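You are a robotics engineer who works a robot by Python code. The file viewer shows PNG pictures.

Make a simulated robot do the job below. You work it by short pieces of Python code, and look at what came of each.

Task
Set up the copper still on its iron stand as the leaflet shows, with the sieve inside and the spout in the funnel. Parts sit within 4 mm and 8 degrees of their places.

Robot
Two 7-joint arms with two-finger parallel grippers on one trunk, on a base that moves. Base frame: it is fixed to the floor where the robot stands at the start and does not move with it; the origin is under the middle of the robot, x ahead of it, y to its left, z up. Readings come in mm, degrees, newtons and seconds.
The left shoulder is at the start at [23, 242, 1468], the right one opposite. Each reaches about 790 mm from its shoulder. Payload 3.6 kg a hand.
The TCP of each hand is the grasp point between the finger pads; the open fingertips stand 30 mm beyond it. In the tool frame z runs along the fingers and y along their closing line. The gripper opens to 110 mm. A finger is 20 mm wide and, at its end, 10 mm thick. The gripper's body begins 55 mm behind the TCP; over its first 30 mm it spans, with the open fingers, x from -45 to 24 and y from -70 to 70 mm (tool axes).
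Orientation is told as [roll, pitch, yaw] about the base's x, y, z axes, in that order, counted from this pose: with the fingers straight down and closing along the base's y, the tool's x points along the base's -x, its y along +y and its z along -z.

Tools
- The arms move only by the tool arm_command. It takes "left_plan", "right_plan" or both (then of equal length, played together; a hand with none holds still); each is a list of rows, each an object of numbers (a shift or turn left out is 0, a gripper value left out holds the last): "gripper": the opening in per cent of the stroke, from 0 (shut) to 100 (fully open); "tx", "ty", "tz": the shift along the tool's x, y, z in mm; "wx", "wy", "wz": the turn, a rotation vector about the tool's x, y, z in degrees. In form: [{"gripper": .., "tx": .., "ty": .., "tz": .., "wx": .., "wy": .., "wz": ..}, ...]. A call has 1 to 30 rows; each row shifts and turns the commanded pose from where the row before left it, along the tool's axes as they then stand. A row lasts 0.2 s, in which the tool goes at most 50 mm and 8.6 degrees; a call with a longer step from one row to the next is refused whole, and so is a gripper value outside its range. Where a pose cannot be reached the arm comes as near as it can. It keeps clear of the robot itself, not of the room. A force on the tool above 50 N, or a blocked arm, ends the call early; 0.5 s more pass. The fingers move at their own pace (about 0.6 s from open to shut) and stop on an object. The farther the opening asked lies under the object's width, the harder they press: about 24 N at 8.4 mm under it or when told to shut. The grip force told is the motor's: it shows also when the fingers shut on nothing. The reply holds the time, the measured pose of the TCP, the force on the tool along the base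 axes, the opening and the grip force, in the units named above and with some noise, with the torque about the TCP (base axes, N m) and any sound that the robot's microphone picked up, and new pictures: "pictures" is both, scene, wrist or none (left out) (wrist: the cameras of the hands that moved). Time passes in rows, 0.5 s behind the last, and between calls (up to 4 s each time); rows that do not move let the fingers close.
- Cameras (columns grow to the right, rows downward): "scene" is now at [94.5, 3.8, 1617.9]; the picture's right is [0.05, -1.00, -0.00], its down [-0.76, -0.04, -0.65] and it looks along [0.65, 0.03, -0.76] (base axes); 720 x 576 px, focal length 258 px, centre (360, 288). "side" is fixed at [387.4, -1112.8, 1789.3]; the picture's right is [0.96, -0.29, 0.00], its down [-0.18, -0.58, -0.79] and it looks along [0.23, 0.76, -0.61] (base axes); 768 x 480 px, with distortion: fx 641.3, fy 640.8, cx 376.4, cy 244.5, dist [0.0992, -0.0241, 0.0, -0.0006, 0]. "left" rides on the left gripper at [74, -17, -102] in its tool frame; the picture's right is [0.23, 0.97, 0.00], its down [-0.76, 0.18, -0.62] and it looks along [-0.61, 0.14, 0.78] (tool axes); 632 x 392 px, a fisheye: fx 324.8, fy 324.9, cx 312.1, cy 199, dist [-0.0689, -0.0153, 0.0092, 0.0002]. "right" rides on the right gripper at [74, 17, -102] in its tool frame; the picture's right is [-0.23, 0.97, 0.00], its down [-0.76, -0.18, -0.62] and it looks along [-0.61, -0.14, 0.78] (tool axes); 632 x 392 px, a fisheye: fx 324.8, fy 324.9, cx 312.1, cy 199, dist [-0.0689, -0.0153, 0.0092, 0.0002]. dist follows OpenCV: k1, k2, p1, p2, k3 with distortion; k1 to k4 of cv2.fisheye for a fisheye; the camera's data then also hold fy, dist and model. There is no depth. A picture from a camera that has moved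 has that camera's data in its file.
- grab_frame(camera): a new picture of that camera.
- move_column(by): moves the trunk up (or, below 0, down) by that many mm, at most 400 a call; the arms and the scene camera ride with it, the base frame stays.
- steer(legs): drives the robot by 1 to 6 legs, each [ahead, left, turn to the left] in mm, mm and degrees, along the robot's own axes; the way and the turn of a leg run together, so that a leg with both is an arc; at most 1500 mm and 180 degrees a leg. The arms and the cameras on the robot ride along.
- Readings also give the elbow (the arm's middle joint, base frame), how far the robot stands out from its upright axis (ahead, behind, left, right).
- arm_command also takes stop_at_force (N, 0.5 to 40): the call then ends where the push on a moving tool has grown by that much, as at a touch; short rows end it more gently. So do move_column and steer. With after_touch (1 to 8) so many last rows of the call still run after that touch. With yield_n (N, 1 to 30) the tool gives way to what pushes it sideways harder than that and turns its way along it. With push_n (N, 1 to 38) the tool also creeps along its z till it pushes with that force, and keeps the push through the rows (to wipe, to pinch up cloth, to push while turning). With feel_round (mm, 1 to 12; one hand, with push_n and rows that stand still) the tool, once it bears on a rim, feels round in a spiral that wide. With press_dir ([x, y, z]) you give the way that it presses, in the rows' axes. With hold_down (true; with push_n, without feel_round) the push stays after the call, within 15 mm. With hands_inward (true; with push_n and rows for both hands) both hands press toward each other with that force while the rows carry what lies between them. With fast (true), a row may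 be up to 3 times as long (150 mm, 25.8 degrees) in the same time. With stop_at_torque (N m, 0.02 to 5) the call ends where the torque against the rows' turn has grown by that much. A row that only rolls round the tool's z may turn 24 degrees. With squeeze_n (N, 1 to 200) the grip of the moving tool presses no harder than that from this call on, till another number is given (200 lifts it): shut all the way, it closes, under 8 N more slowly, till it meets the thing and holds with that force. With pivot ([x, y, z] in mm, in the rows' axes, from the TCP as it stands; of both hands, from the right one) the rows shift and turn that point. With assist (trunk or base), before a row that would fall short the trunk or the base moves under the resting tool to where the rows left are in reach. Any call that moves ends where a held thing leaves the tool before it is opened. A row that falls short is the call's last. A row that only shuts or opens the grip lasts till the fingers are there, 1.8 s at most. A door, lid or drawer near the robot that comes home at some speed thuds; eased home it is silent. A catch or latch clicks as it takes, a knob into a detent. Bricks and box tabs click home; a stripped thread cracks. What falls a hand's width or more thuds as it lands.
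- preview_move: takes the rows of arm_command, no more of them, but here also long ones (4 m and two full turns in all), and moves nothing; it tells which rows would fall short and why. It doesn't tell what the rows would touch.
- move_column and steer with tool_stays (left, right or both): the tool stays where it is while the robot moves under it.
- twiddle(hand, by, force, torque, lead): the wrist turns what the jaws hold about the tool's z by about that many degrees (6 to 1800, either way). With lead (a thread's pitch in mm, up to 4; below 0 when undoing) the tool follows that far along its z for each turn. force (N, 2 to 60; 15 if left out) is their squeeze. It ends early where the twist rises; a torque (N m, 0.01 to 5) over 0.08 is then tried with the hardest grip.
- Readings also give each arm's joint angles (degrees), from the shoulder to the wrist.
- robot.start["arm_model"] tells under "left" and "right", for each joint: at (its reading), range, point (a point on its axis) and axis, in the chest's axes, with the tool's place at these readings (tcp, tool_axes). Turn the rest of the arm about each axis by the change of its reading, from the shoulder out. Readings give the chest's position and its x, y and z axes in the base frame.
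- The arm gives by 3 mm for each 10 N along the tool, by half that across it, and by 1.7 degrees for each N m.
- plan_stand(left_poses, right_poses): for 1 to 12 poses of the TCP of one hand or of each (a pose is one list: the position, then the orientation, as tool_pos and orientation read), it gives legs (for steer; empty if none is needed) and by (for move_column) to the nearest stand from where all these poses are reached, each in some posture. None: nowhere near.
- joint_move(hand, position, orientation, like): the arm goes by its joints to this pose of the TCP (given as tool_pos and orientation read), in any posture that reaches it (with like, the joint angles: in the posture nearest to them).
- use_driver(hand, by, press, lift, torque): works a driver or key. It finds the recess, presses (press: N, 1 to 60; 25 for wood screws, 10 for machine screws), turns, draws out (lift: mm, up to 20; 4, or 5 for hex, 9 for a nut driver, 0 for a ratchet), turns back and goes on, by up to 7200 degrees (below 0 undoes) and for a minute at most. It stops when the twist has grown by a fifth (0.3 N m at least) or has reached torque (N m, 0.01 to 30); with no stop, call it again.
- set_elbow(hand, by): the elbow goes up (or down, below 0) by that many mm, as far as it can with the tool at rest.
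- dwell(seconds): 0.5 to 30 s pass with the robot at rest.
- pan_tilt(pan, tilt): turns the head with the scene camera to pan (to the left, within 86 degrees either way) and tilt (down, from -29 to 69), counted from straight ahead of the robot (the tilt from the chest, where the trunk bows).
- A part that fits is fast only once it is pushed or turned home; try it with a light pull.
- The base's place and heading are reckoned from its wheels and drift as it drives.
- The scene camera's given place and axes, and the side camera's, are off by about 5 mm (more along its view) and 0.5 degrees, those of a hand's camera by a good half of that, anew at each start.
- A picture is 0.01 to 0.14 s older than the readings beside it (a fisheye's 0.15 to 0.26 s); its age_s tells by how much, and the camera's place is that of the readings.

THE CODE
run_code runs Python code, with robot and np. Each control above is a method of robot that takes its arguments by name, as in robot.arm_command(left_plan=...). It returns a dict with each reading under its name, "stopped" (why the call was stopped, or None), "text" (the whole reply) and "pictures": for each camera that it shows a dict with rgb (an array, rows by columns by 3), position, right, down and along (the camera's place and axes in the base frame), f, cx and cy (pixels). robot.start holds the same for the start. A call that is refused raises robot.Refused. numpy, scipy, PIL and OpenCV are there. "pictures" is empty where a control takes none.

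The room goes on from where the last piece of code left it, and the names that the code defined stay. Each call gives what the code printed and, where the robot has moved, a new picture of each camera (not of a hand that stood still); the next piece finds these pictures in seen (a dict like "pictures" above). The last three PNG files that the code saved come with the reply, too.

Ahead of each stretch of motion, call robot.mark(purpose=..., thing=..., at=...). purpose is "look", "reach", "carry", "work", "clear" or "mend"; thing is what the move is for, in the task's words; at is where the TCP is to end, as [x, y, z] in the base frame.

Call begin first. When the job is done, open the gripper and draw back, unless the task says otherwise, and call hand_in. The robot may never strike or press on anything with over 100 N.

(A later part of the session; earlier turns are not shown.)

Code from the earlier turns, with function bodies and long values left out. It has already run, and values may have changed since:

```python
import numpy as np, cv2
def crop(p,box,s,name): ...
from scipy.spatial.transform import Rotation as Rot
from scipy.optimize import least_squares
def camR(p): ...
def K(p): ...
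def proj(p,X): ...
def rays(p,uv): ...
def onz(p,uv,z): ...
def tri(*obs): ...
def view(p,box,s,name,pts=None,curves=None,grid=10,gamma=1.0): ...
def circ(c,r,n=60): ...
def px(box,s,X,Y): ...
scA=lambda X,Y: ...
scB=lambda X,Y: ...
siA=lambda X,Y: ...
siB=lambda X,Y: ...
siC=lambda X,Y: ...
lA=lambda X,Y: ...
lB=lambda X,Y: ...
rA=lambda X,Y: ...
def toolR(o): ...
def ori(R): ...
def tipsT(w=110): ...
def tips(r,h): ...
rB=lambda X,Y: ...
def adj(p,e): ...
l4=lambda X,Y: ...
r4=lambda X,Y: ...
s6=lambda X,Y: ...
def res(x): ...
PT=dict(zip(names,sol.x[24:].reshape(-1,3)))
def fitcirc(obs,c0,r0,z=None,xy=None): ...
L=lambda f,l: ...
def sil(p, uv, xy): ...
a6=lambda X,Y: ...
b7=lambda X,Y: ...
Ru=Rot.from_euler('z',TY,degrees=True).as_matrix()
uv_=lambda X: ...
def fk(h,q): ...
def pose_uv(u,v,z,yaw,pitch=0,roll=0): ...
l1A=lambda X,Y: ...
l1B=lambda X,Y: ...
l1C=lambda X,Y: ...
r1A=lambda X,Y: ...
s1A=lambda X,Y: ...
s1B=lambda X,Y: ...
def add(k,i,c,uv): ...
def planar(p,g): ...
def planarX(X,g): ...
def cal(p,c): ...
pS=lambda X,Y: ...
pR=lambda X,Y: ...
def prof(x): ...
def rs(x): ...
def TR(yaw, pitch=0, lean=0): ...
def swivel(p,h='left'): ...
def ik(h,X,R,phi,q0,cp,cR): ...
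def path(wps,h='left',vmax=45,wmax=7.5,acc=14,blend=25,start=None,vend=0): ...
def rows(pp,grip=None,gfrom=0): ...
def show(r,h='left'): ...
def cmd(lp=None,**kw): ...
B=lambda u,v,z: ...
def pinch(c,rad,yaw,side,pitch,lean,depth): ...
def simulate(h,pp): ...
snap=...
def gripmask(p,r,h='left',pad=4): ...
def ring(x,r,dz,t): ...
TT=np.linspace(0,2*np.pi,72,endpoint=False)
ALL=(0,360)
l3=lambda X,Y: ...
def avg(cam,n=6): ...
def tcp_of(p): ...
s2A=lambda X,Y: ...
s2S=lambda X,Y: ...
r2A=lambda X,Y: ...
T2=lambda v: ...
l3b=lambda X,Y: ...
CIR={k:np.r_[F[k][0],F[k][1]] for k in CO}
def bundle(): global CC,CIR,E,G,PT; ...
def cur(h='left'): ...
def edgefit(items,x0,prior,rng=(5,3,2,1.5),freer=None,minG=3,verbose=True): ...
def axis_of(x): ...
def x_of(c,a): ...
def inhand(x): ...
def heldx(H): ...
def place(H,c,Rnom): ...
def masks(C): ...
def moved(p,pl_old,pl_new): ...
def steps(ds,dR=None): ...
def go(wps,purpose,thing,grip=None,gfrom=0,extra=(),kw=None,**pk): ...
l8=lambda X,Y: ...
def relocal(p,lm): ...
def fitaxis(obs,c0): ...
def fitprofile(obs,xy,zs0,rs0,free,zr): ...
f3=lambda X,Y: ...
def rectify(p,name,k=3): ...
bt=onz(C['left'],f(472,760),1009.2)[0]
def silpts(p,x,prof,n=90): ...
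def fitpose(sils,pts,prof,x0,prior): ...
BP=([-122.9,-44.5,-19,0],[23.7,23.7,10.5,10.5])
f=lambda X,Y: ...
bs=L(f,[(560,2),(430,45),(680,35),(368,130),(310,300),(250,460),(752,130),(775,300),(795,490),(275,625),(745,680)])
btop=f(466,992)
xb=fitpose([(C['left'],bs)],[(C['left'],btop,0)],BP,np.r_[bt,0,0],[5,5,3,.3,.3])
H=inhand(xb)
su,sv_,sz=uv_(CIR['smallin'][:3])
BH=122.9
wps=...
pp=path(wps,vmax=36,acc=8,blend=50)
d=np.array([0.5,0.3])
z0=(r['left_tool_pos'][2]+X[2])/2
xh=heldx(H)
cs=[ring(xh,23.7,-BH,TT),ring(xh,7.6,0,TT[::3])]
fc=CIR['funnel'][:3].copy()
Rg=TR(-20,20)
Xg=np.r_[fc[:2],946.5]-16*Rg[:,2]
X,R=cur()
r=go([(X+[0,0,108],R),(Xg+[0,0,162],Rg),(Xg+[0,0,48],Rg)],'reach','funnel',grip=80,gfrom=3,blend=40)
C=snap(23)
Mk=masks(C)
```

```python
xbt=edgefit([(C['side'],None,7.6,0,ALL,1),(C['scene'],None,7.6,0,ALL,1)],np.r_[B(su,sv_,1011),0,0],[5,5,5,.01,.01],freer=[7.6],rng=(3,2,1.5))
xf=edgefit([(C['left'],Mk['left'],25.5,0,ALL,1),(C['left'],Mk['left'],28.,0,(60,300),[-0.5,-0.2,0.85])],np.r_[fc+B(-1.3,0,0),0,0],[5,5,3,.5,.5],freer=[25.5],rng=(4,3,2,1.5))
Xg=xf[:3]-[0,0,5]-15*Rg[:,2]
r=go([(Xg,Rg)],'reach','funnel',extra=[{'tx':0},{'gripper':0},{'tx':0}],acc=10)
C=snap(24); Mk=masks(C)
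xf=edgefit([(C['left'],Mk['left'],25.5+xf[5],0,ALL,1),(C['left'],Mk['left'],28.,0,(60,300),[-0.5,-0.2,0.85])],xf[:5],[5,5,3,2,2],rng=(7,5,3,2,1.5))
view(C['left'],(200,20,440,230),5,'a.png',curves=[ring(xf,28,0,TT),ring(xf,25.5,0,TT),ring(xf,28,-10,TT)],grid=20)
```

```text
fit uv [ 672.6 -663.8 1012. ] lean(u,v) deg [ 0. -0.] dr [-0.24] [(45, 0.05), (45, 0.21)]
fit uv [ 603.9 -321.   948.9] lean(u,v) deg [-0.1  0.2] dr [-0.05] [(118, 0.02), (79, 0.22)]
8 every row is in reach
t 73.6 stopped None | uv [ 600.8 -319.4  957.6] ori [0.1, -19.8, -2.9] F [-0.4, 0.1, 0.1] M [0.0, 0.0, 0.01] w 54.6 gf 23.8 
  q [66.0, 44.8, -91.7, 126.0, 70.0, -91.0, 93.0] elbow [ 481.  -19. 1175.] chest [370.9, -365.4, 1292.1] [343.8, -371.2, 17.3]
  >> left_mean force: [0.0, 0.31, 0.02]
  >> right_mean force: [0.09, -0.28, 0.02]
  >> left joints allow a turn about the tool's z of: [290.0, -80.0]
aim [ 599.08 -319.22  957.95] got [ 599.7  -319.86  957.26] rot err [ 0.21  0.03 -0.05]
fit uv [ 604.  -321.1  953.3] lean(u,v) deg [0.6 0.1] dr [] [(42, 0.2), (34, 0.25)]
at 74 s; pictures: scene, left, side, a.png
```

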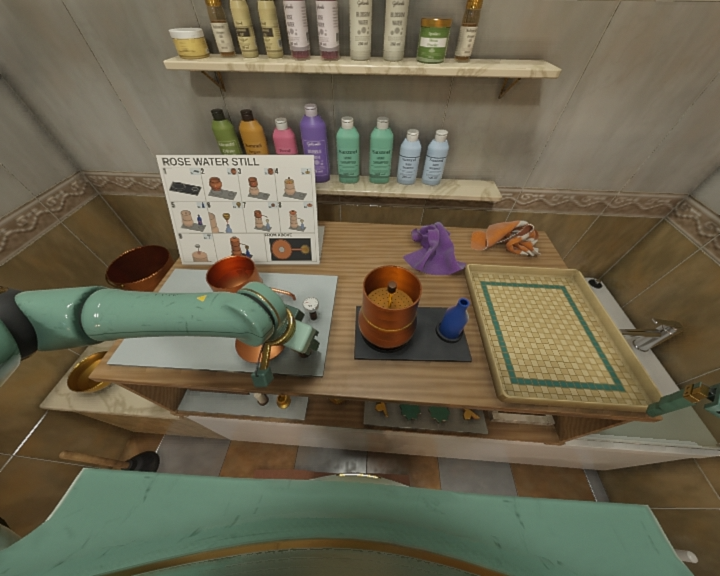

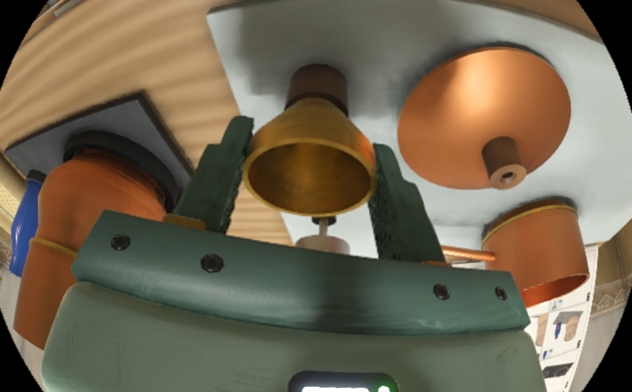

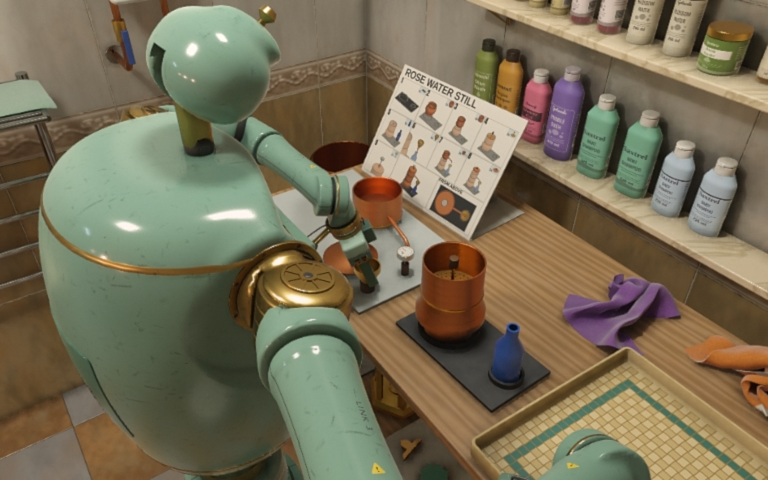

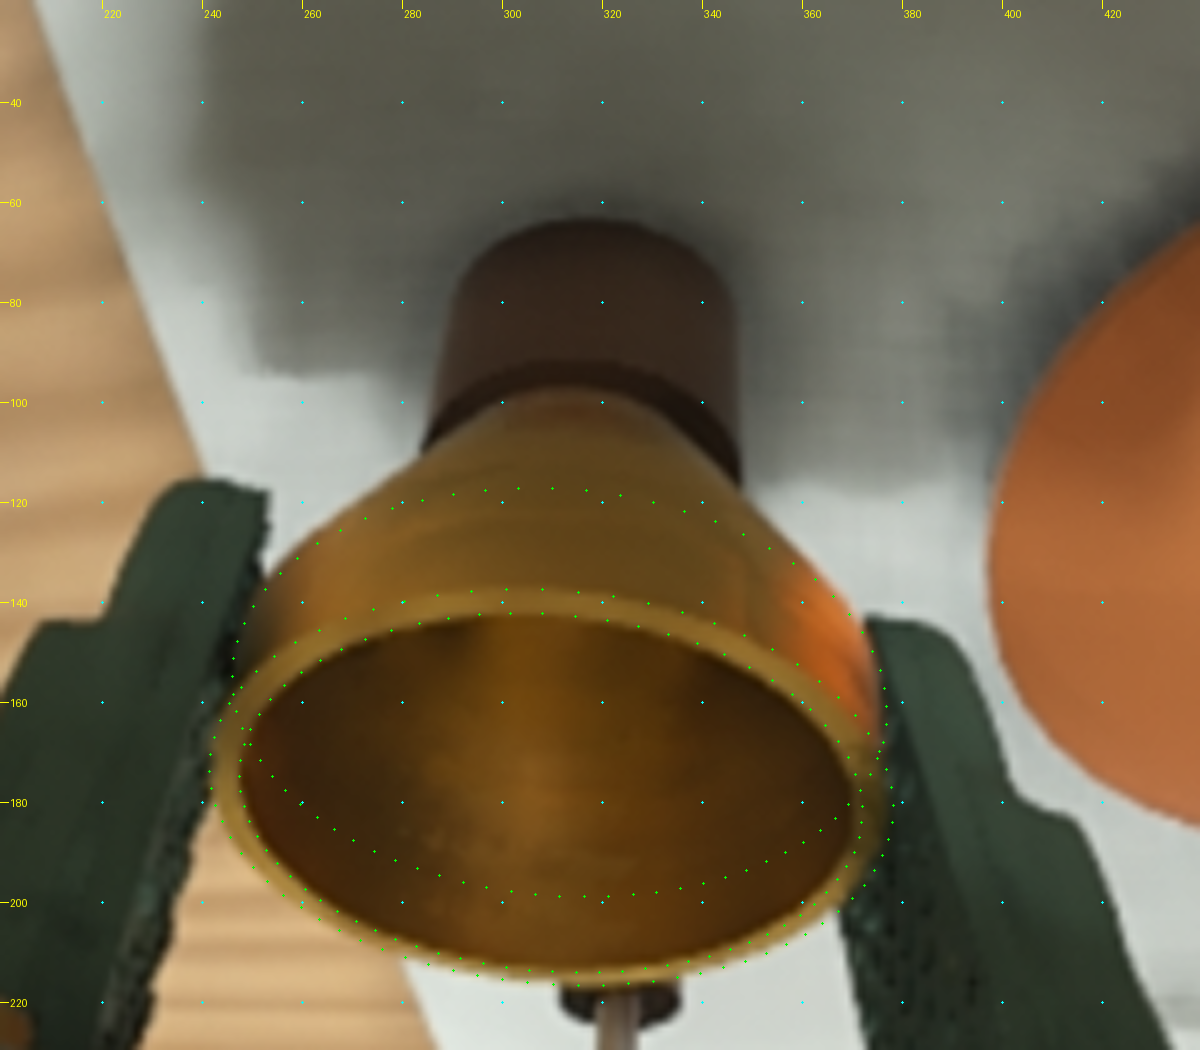

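```python
xf[3:5]*=0.5; H=inhand(xf); print(H)
bu,bv,bz=672.7,-663.9,1011.5; FL=66
X,R=cur()
wps=[(X+[0,0,110],R),place(H,B(622,-410,1085+FL),TR(-30,20)),place(H,B(bu,bv,1085+FL),TR(-58,20)),place(H,B(bu,bv,bz+9+FL),TR(-58,20))]
r=go(wps,'carry','funnel',vmax=38,acc=8,blend=40)
C=snap(25); Mk=masks(C); xh=heldx(H)
cs=[ring(xh,28,0,TT),circ(B(bu,bv,bz),7.5,24)]; pts=[xh[:3]-axis_of(xh)*k for k in (45,55,65)]
view(C['left'],(230,30,400,225),6,'a.png',curves=cs,pts=pts,grid=20,gamma=0.7)
view(C['side'],(490,265,550,345),14,'b.png',curves=cs,pts=pts,grid=0,gamma=0.7)
view(C['scene'],(445,255,505,325),14,'c.png',curves=cs,pts=pts,grid=0,gamma=0.7)
```

```text
(array([-2.85,  0.35,  5.26]), array([-0.34,  0.01, -0.94]))
19 every row is in reach
t 77.8 stopped None | uv [ 670.5 -661.1 1091.1] ori [0.3, -20.3, -40.8] F [-0.3, -0.1, -0.5] M [-0.01, 0.0, 0.02] w 54.6 gf 24.2 
  q [81.9, -15.5, -78.6, 65.7, 94.2, -94.8, 49.7] elbow [ 553. -330. 1235.] chest [370.5, -364.9, 1293.6] [343.8, -371.2, 17.3]
  >> left joints allow a turn about the tool's z of: [220.0, -120.0]
aim [ 670.01 -660.29 1090.45] got [ 670.83 -660.61 1091.57] rot err [-0.32 -0.18  0.05]
at 78 s; pictures: scene, left, side, a.png, b.png, c.png
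```

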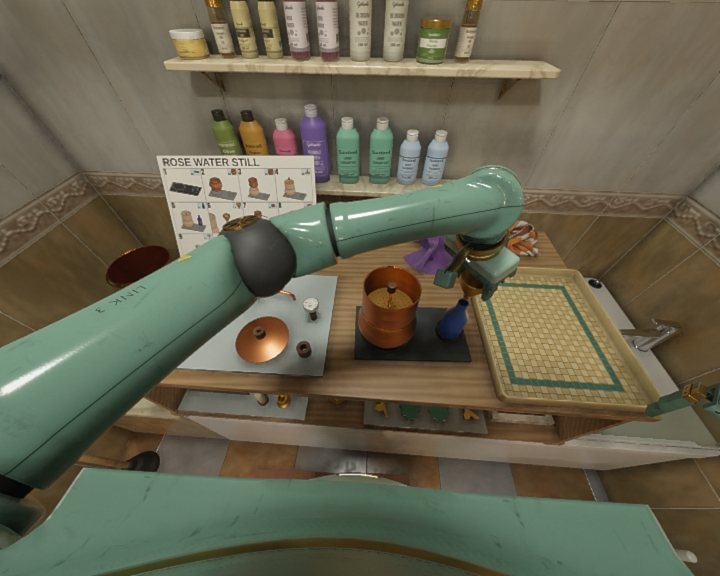

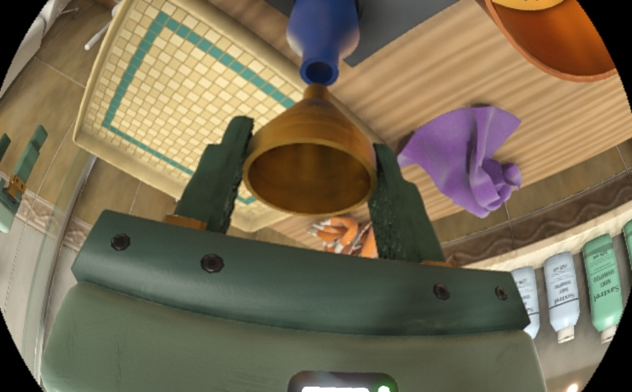

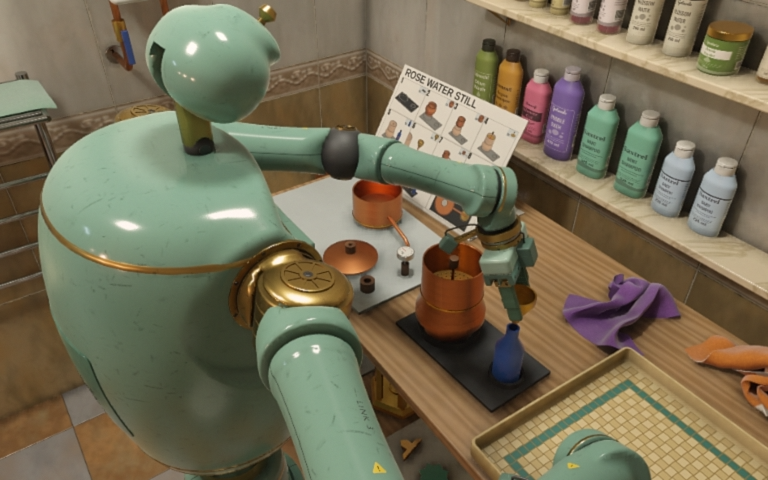

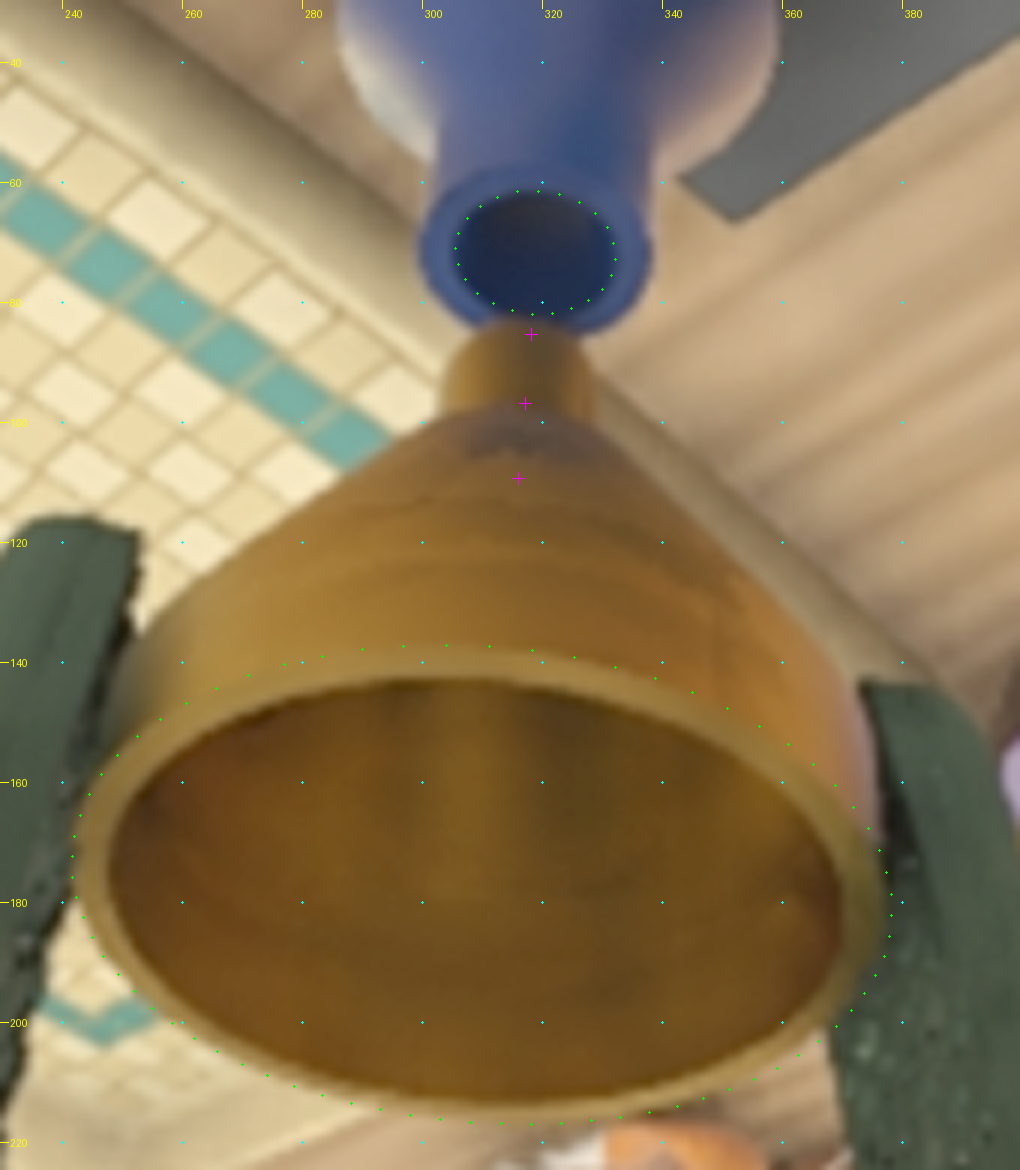

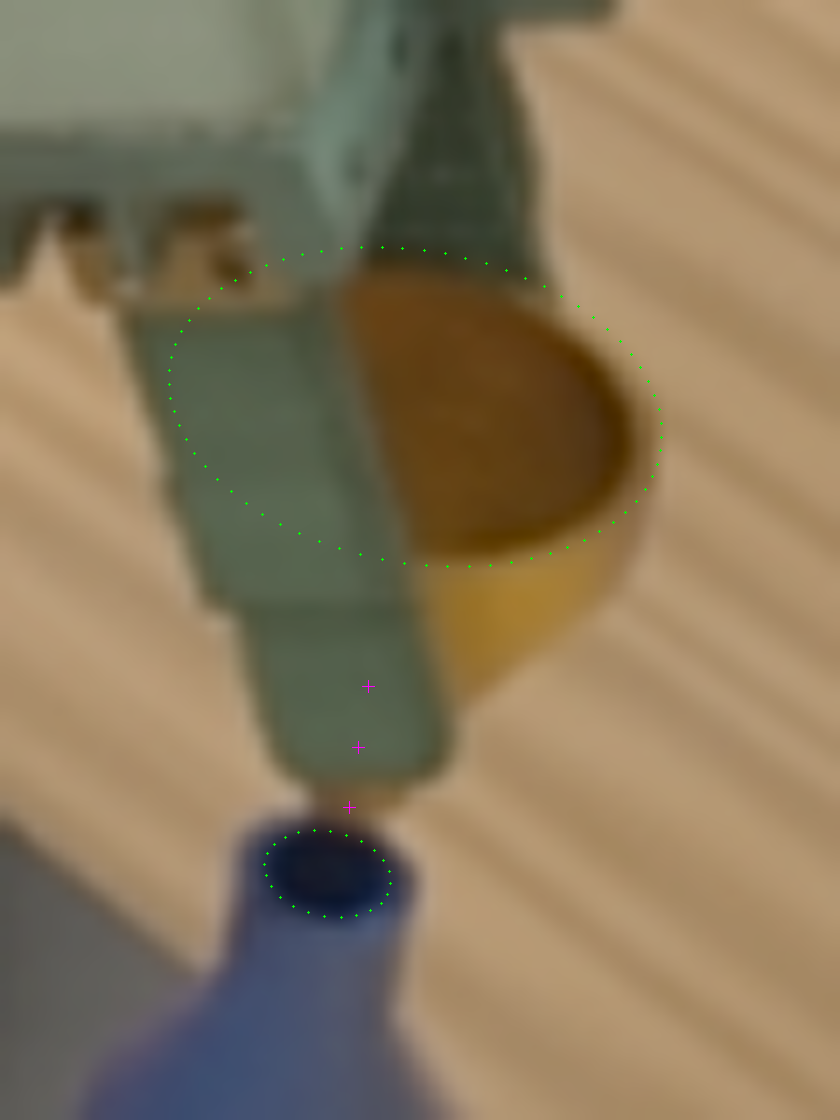

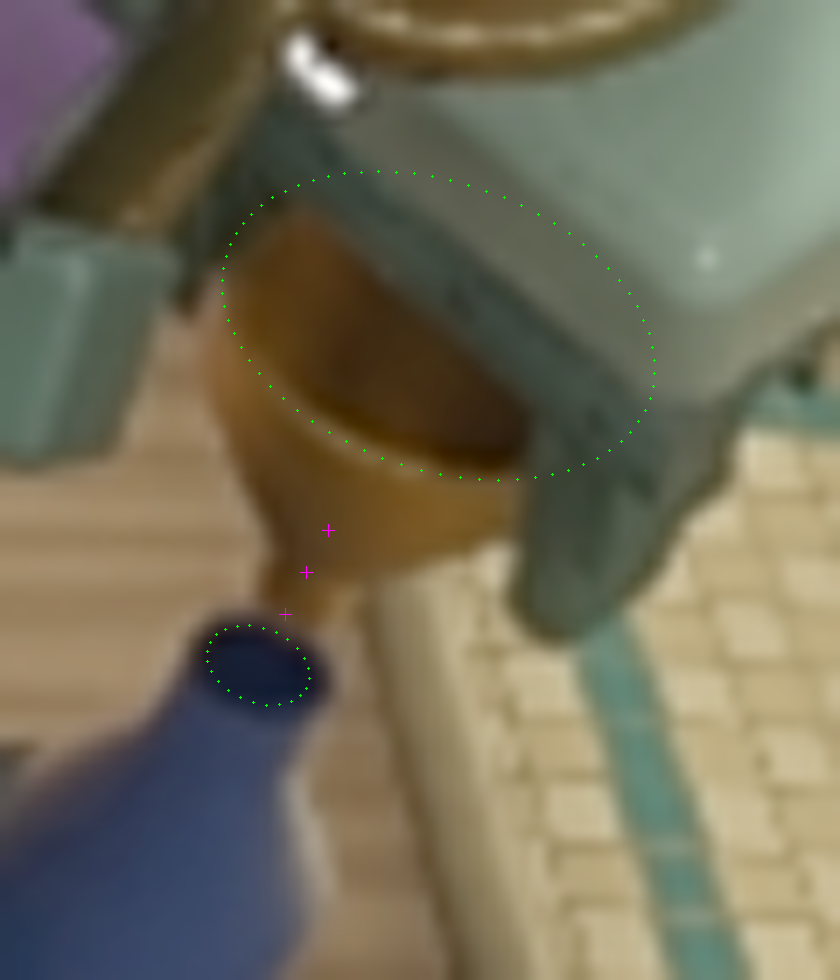

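```python
f=lambda X,Y:px((230,30),6,X,Y); g=lambda X,Y:px((490,265),14,X,Y); h_=lambda X,Y:px((445,255),14,X,Y)
mouth_h=onz(C['left'],f(535,253),bz)[0]; print('mouth (hand)',uv_(mouth_h),'rim',uv_(xh[:3]),'tip pred',uv_(xh[:3]-61*axis_of(xh)))
sl=[(C['left'],L(f,[(441,395),(448,358),(480,328),(522,316),(565,329),(594,365),(600,405)])),(C['side'],L(g,[(308,795),(412,790),(398,815)])),(C['scene'],L(h_,[(257,590),(268,560),(337,600),(322,628)]))]
for Lh in (59,61,63):
  for rr in (5.7,6.0):
    xt=fitpose(sl,[],([0,20],[rr,rr]),np.r_[xh[:3]-Lh*axis_of(xh),xh[3:5]],[5,5,.01,.01,.01])
xr=edgefit([(C['side'],Mk['side'],25.3,0,ALL,1),(C['scene'],Mk['scene'],25.3,0,ALL,1)],xh,[5,5,.5,.01,.01],rng=(3,2,1.5))
```

```text
mouth (hand) [ 672.6  -663.87 1011.5 ] rim [ 673.54 -664.24 1087.65] tip pred [ 673.73 -664.58 1026.65]
pose uv [ 672.7 -664.2 1028.7] lean [-0.2  0.3] res [ 1.9  1.6 -0.2  0.1  0.1  1.   2.3  0.3  1.2  1.4  0.   0.  -0.2  0.3]
pose uv [ 672.9 -664.5 1028.7] lean [-0.2  0.3] res [ 1.4  1.1 -0.3  0.1  0.1  0.6  1.8  0.3  0.8  1.1 -0.  -0.1 -0.4  0.2]
pose uv [ 673.8 -665.3 1026.7] lean [-0.2  0.3] res [ 2.3  2.  -0.1 -0.  -0.1  0.9  2.3  0.3  0.4  0.3  0.1  0.2 -0.4  0.1]
pose uv [ 674.  -665.5 1026.7] lean [-0.2  0.3] res [ 1.8  1.4 -0.2 -0.  -0.1  0.5  1.7  0.3  0.   0.   0.   0.1 -0.6  0. ]
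pose uv [ 674.8 -666.1 1024.7] lean [-0.2  0.3] res [ 2.8  2.5 -0.  -0.3 -0.5  0.7  2.   0.7 -0.4 -0.8  0.1  0.3 -0.5 -0.1]
pose uv [ 675.  -666.4 1024.7] lean [-0.2  0.3] res [ 2.2  1.9 -0.2 -0.2 -0.5  0.3  1.6  0.7 -0.8 -1.1  0.1  0.2 -0.7 -0.2]
fit uv [ 672.3 -665.2 1087.4] lean(u,v) deg [-0.2  0.3] dr [] [(21, 0.05), (24, 0.05)]
at 78 s; pictures: none, as the robot has not moved
```

```python
for Lh in (60,61):
  for r0_,r1_ in ((5.5,8),(6,7.3),(6.6,6.6)):
    xt=fitpose(sl,[],([0,20],[r0_,r1_]),np.r_[xh[:3]-Lh*axis_of(xh),xh[3:5]],[5,5,.01,.01,.01])
d=np.array([-0.7,1.1]); X,R=cur(); z0=(r['left_tool_pos'][2]+X[2])/2
robot.mark(purpose='carry',thing='funnel',at=list((X+B(d[0],d[1],-32)).round()))
r=cmd(steps([(d[0]*.6,d[1]*.6,-4.5),(d[0]*.4,d[1]*.4,-4.5),(0,0,-3)]+[(0,0,-1.8)]*8+[(0,0,-1.4)]*9),stop_at_force=3)
print('sank',z0-r['left_tool_pos'][2],z0-cur()[0][2])
C=snap(26); Mk=masks(C); xh=heldx(H); print(uv_(xh[:3]))
cs=[ring(xh,28,0,TT),circ(B(bu,bv,bz),10.8,24)]
view(C['left'],(230,0,400,225),5,'a.png',curves=cs,grid=20,gamma=0.7)
view(C['side'],(480,275,550,395),9,'b.png',curves=cs,grid=0,gamma=0.7)
view(C['scene'],(430,265,505,350),12,'c.png',curves=cs,grid=0,gamma=0.7)
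```

```text
pose uv [ 673.  -664.5 1027.7] lean [-0.2  0.3] res [ 0.9  1.8 -0.1 -0.1 -0.   1.3  1.3  0.3  1.   1.1  0.1 -0.2 -0.4  0.2]
pose uv [ 673.5 -665.  1027.7] lean [-0.2  0.3] res [ 0.9  1.2 -0.3  0.  -0.   0.6  1.2  0.3  0.4  0.6  0.  -0.1 -0.6  0.1]
pose uv [ 673.9 -665.5 1027.7] lean [-0.2  0.3] res [ 0.4  0.2 -0.5  0.1 -0.  -0.2  0.8  0.2 -0.3  0.1 -0.  -0.1 -0.9 -0. ]
pose uv [ 673.6 -665.1 1026.7] lean [-0.2  0.3] res [ 1.   1.9 -0.1 -0.2 -0.1  1.2  1.2  0.3  0.5  0.5  0.1 -0.1 -0.5  0.1]
pose uv [ 674.  -665.5 1026.7] lean [-0.2  0.3] res [ 1.   1.4 -0.3 -0.1 -0.2  0.5  1.1  0.3 -0.   0.   0.  -0.1 -0.6  0. ]
pose uv [ 674.3 -666.1 1026.7] lean [-0.2  0.3] res [ 0.5  0.3 -0.5  0.  -0.1 -0.2  0.9  0.3 -0.7 -0.5 -0.  -0.  -1.  -0.2]
t 82.3 stopped stopped in row 20 (left hand): the force on the tool changed by as much as was asked; the commanded pose now lies on the row's line, as far along as the tool got | uv [ 670.2 -658.7 1057.9] ori [0.3, -20.3, -40.8] F [0.2, 0.3, 0.8] M [-0.02, -0.01, 0.0] w 54.6 gf 24.1 
  q [78.2, -15.2, -80.6, 65.2, 90.1, -91.4, 48.0] elbow [ 547. -330. 1216.] chest [370.2, -364.9, 1293.6] [343.8, -371.2, 17.3]
  >> left joints allow a turn about the tool's z of: [220.0, -120.0]
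  >> stopped in row 20 (left hand): the force on the tool changed by as much as was asked; the commanded pose now lies on the row's line, as far along as the tool got
sank 33.436681460800855 33.16213262578299
[ 672.01 -663.28 1054.25]
at 82 s; pictures: scene, left, side, a.png, b.png, c.png
```

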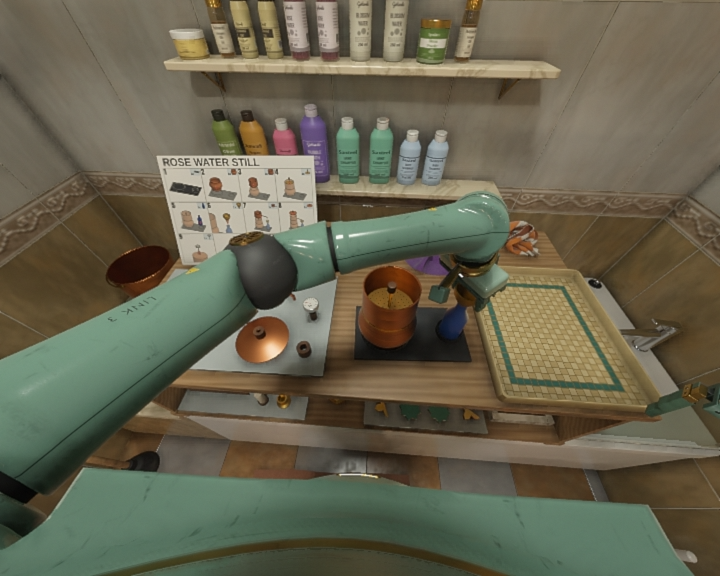

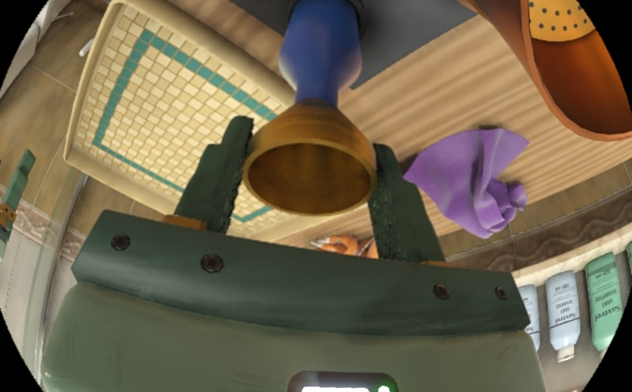

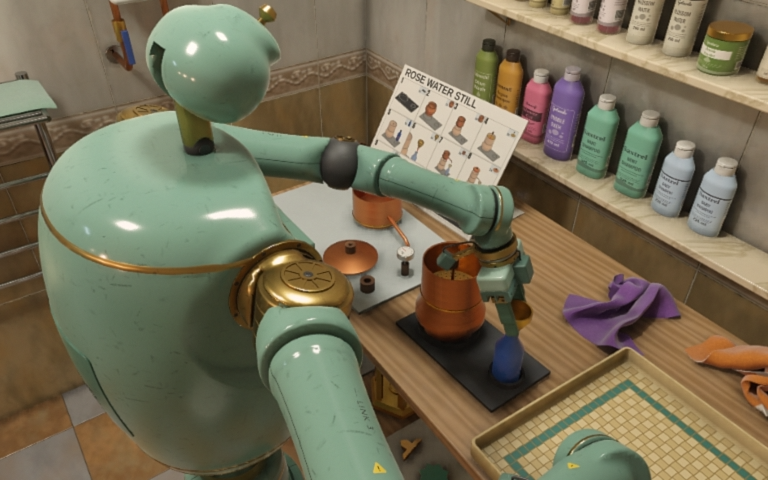

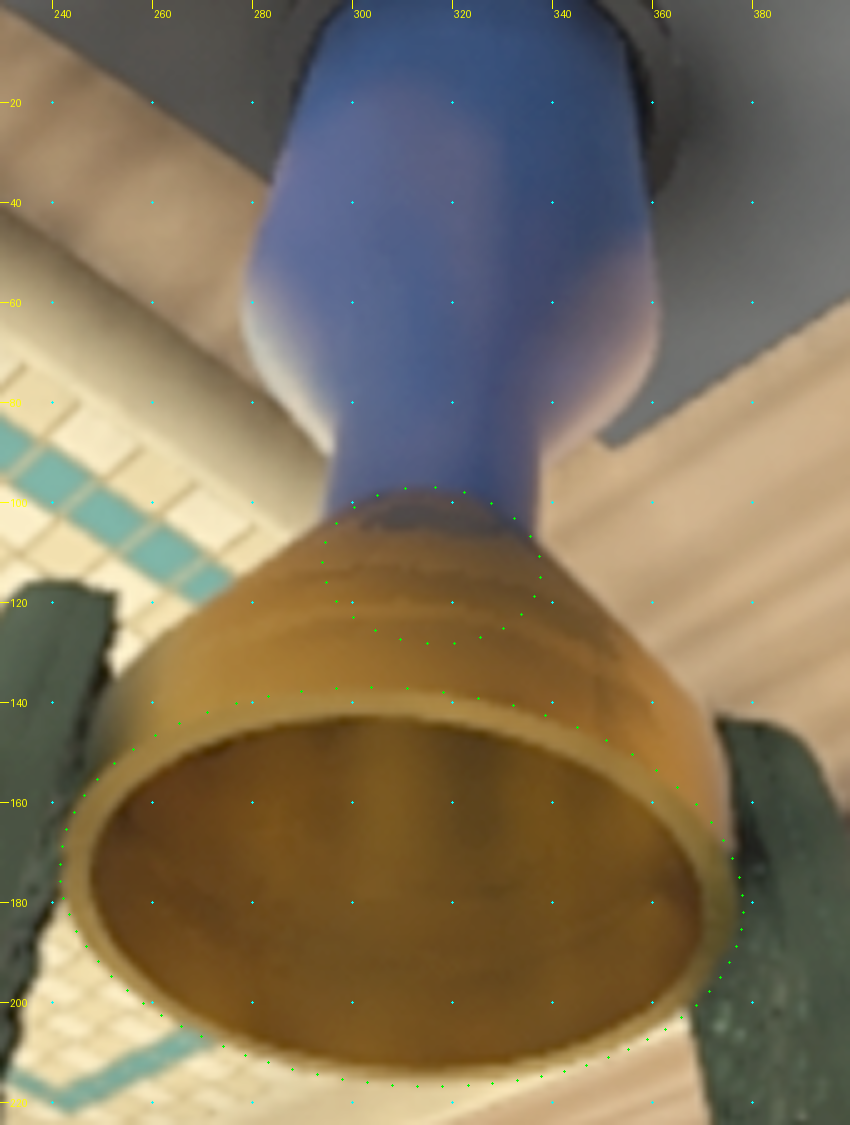

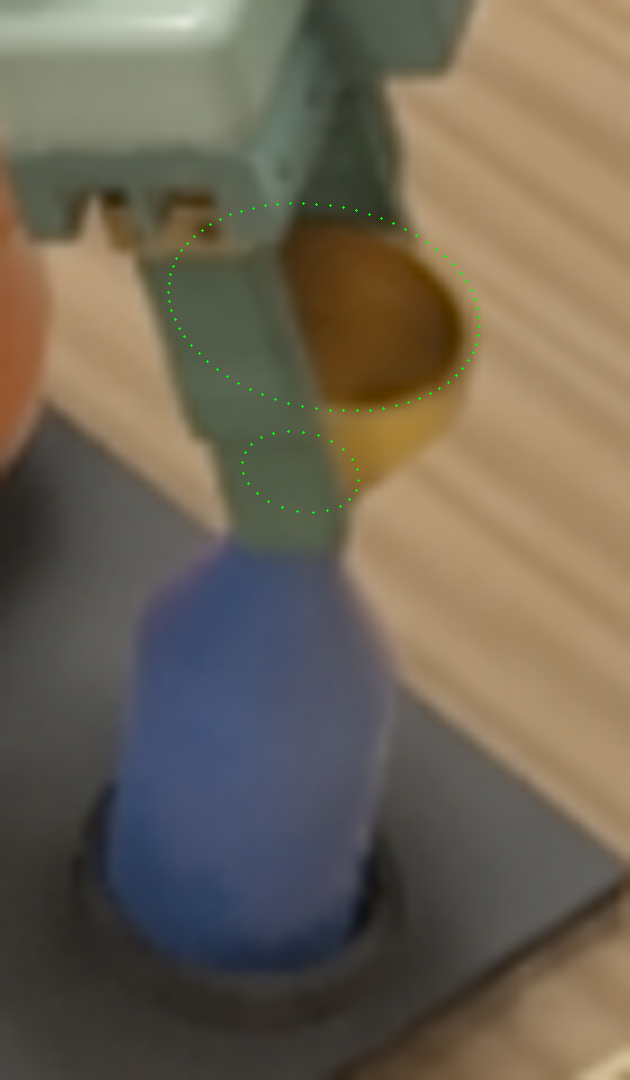

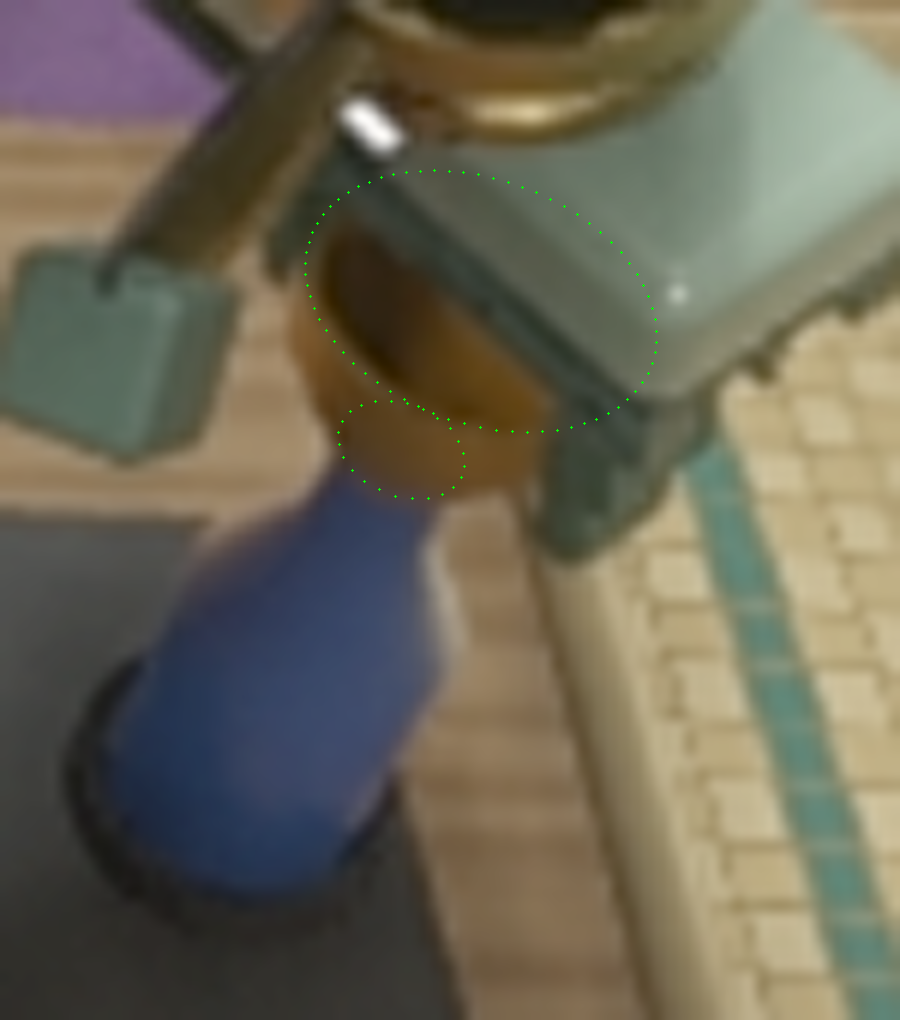

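```python
X,R=cur()
robot.mark(purpose='clear',thing='funnel',at=list((X+[0,0,75]).round()))
r=cmd([{'gripper':80/1.1},{'tx':0}])
C=snap(27); Mk=masks(C)
xfun=edgefit([(C['left'],Mk['left'],25.45,0,ALL,1),(C['left'],Mk['left'],28.,0,(60,300),1)],xh,[5,5,3,5,5],rng=(7,5,3,2,1.5))
view(C['left'],(230,0,400,225),5,'c.png',curves=[ring(xfun,25.45,0,TT)],grid=20,gamma=0.7)
hc=CIR['headtop'][:3].copy()
Xg,Rg=pinch(hc,57.9,-30,-1,0,0,0)
X,R=cur()
wps=[(X+[0,0,78],R),(B(700,-400,1136),TR(-42,9)),(Xg+[0,0,110],Rg),(Xg+[0,0,58],Rg)]
r=go(wps,'reach','still head with spout',grip=24,gfrom=5,blend=30)
C=snap(28); Mk=masks(C)
view(C['left'],(200,0,560,250),4,'a.png',curves=[circ(hc,59.6),circ(hc,56.9)],pts=[PT['spout']],grid=20)
view(C['side'],(410,230,550,395),7,'b.png',grid=0,gamma=0.7)
```

```text
t 83.0 stopped None | uv [ 669.3 -657.9 1057.1] ori [0.3, -20.3, -40.8] F [0.6, 0.3, 0.2] M [0.0, 0.01, 0.0] w 79.9 gf 0.1 
  q [78.1, -15.1, -80.6, 65.3, 90.1, -91.4, 48.0] elbow [ 552. -327. 1216.] chest [370.4, -365.0, 1293.6] [343.8, -371.2, 17.3]
  >> left_mean force: [0.44, -0.08, -0.35]
  >> right_mean force: [0.37, 0.11, -0.22]
  >> left joints allow a turn about the tool's z of: [220.0, -120.0]
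fit uv [ 673.4 -663.9 1051.7] lean(u,v) deg [ 0.4 -0.2] dr [] [(101, 0.03), (74, 0.22)]
18 every row is in reach
t 87.1 stopped None | uv [ 744.5 -163.3 1024.7] ori [0.1, 0.4, -13.1] F [0.1, -0.5, 0.4] M [0.01, 0.03, 0.02] w 23.8 gf 0.1 
  q [76.9, 45.1, -77.3, 82.5, 112.8, -108.4, 40.7] elbow [ 495.  -17. 1228.] chest [369.5, -365.1, 1293.7] [343.8, -371.2, 17.3]
  >> left joints allow a turn about the tool's z of: [220.0, -140.0]
aim [ 745.49 -162.59 1025.85] got [ 745.71 -163.11 1025.28] rot err [ 0.22  0.19 -0.37]
at 87 s; pictures: scene, left, side, c.png, a.png, b.png
```

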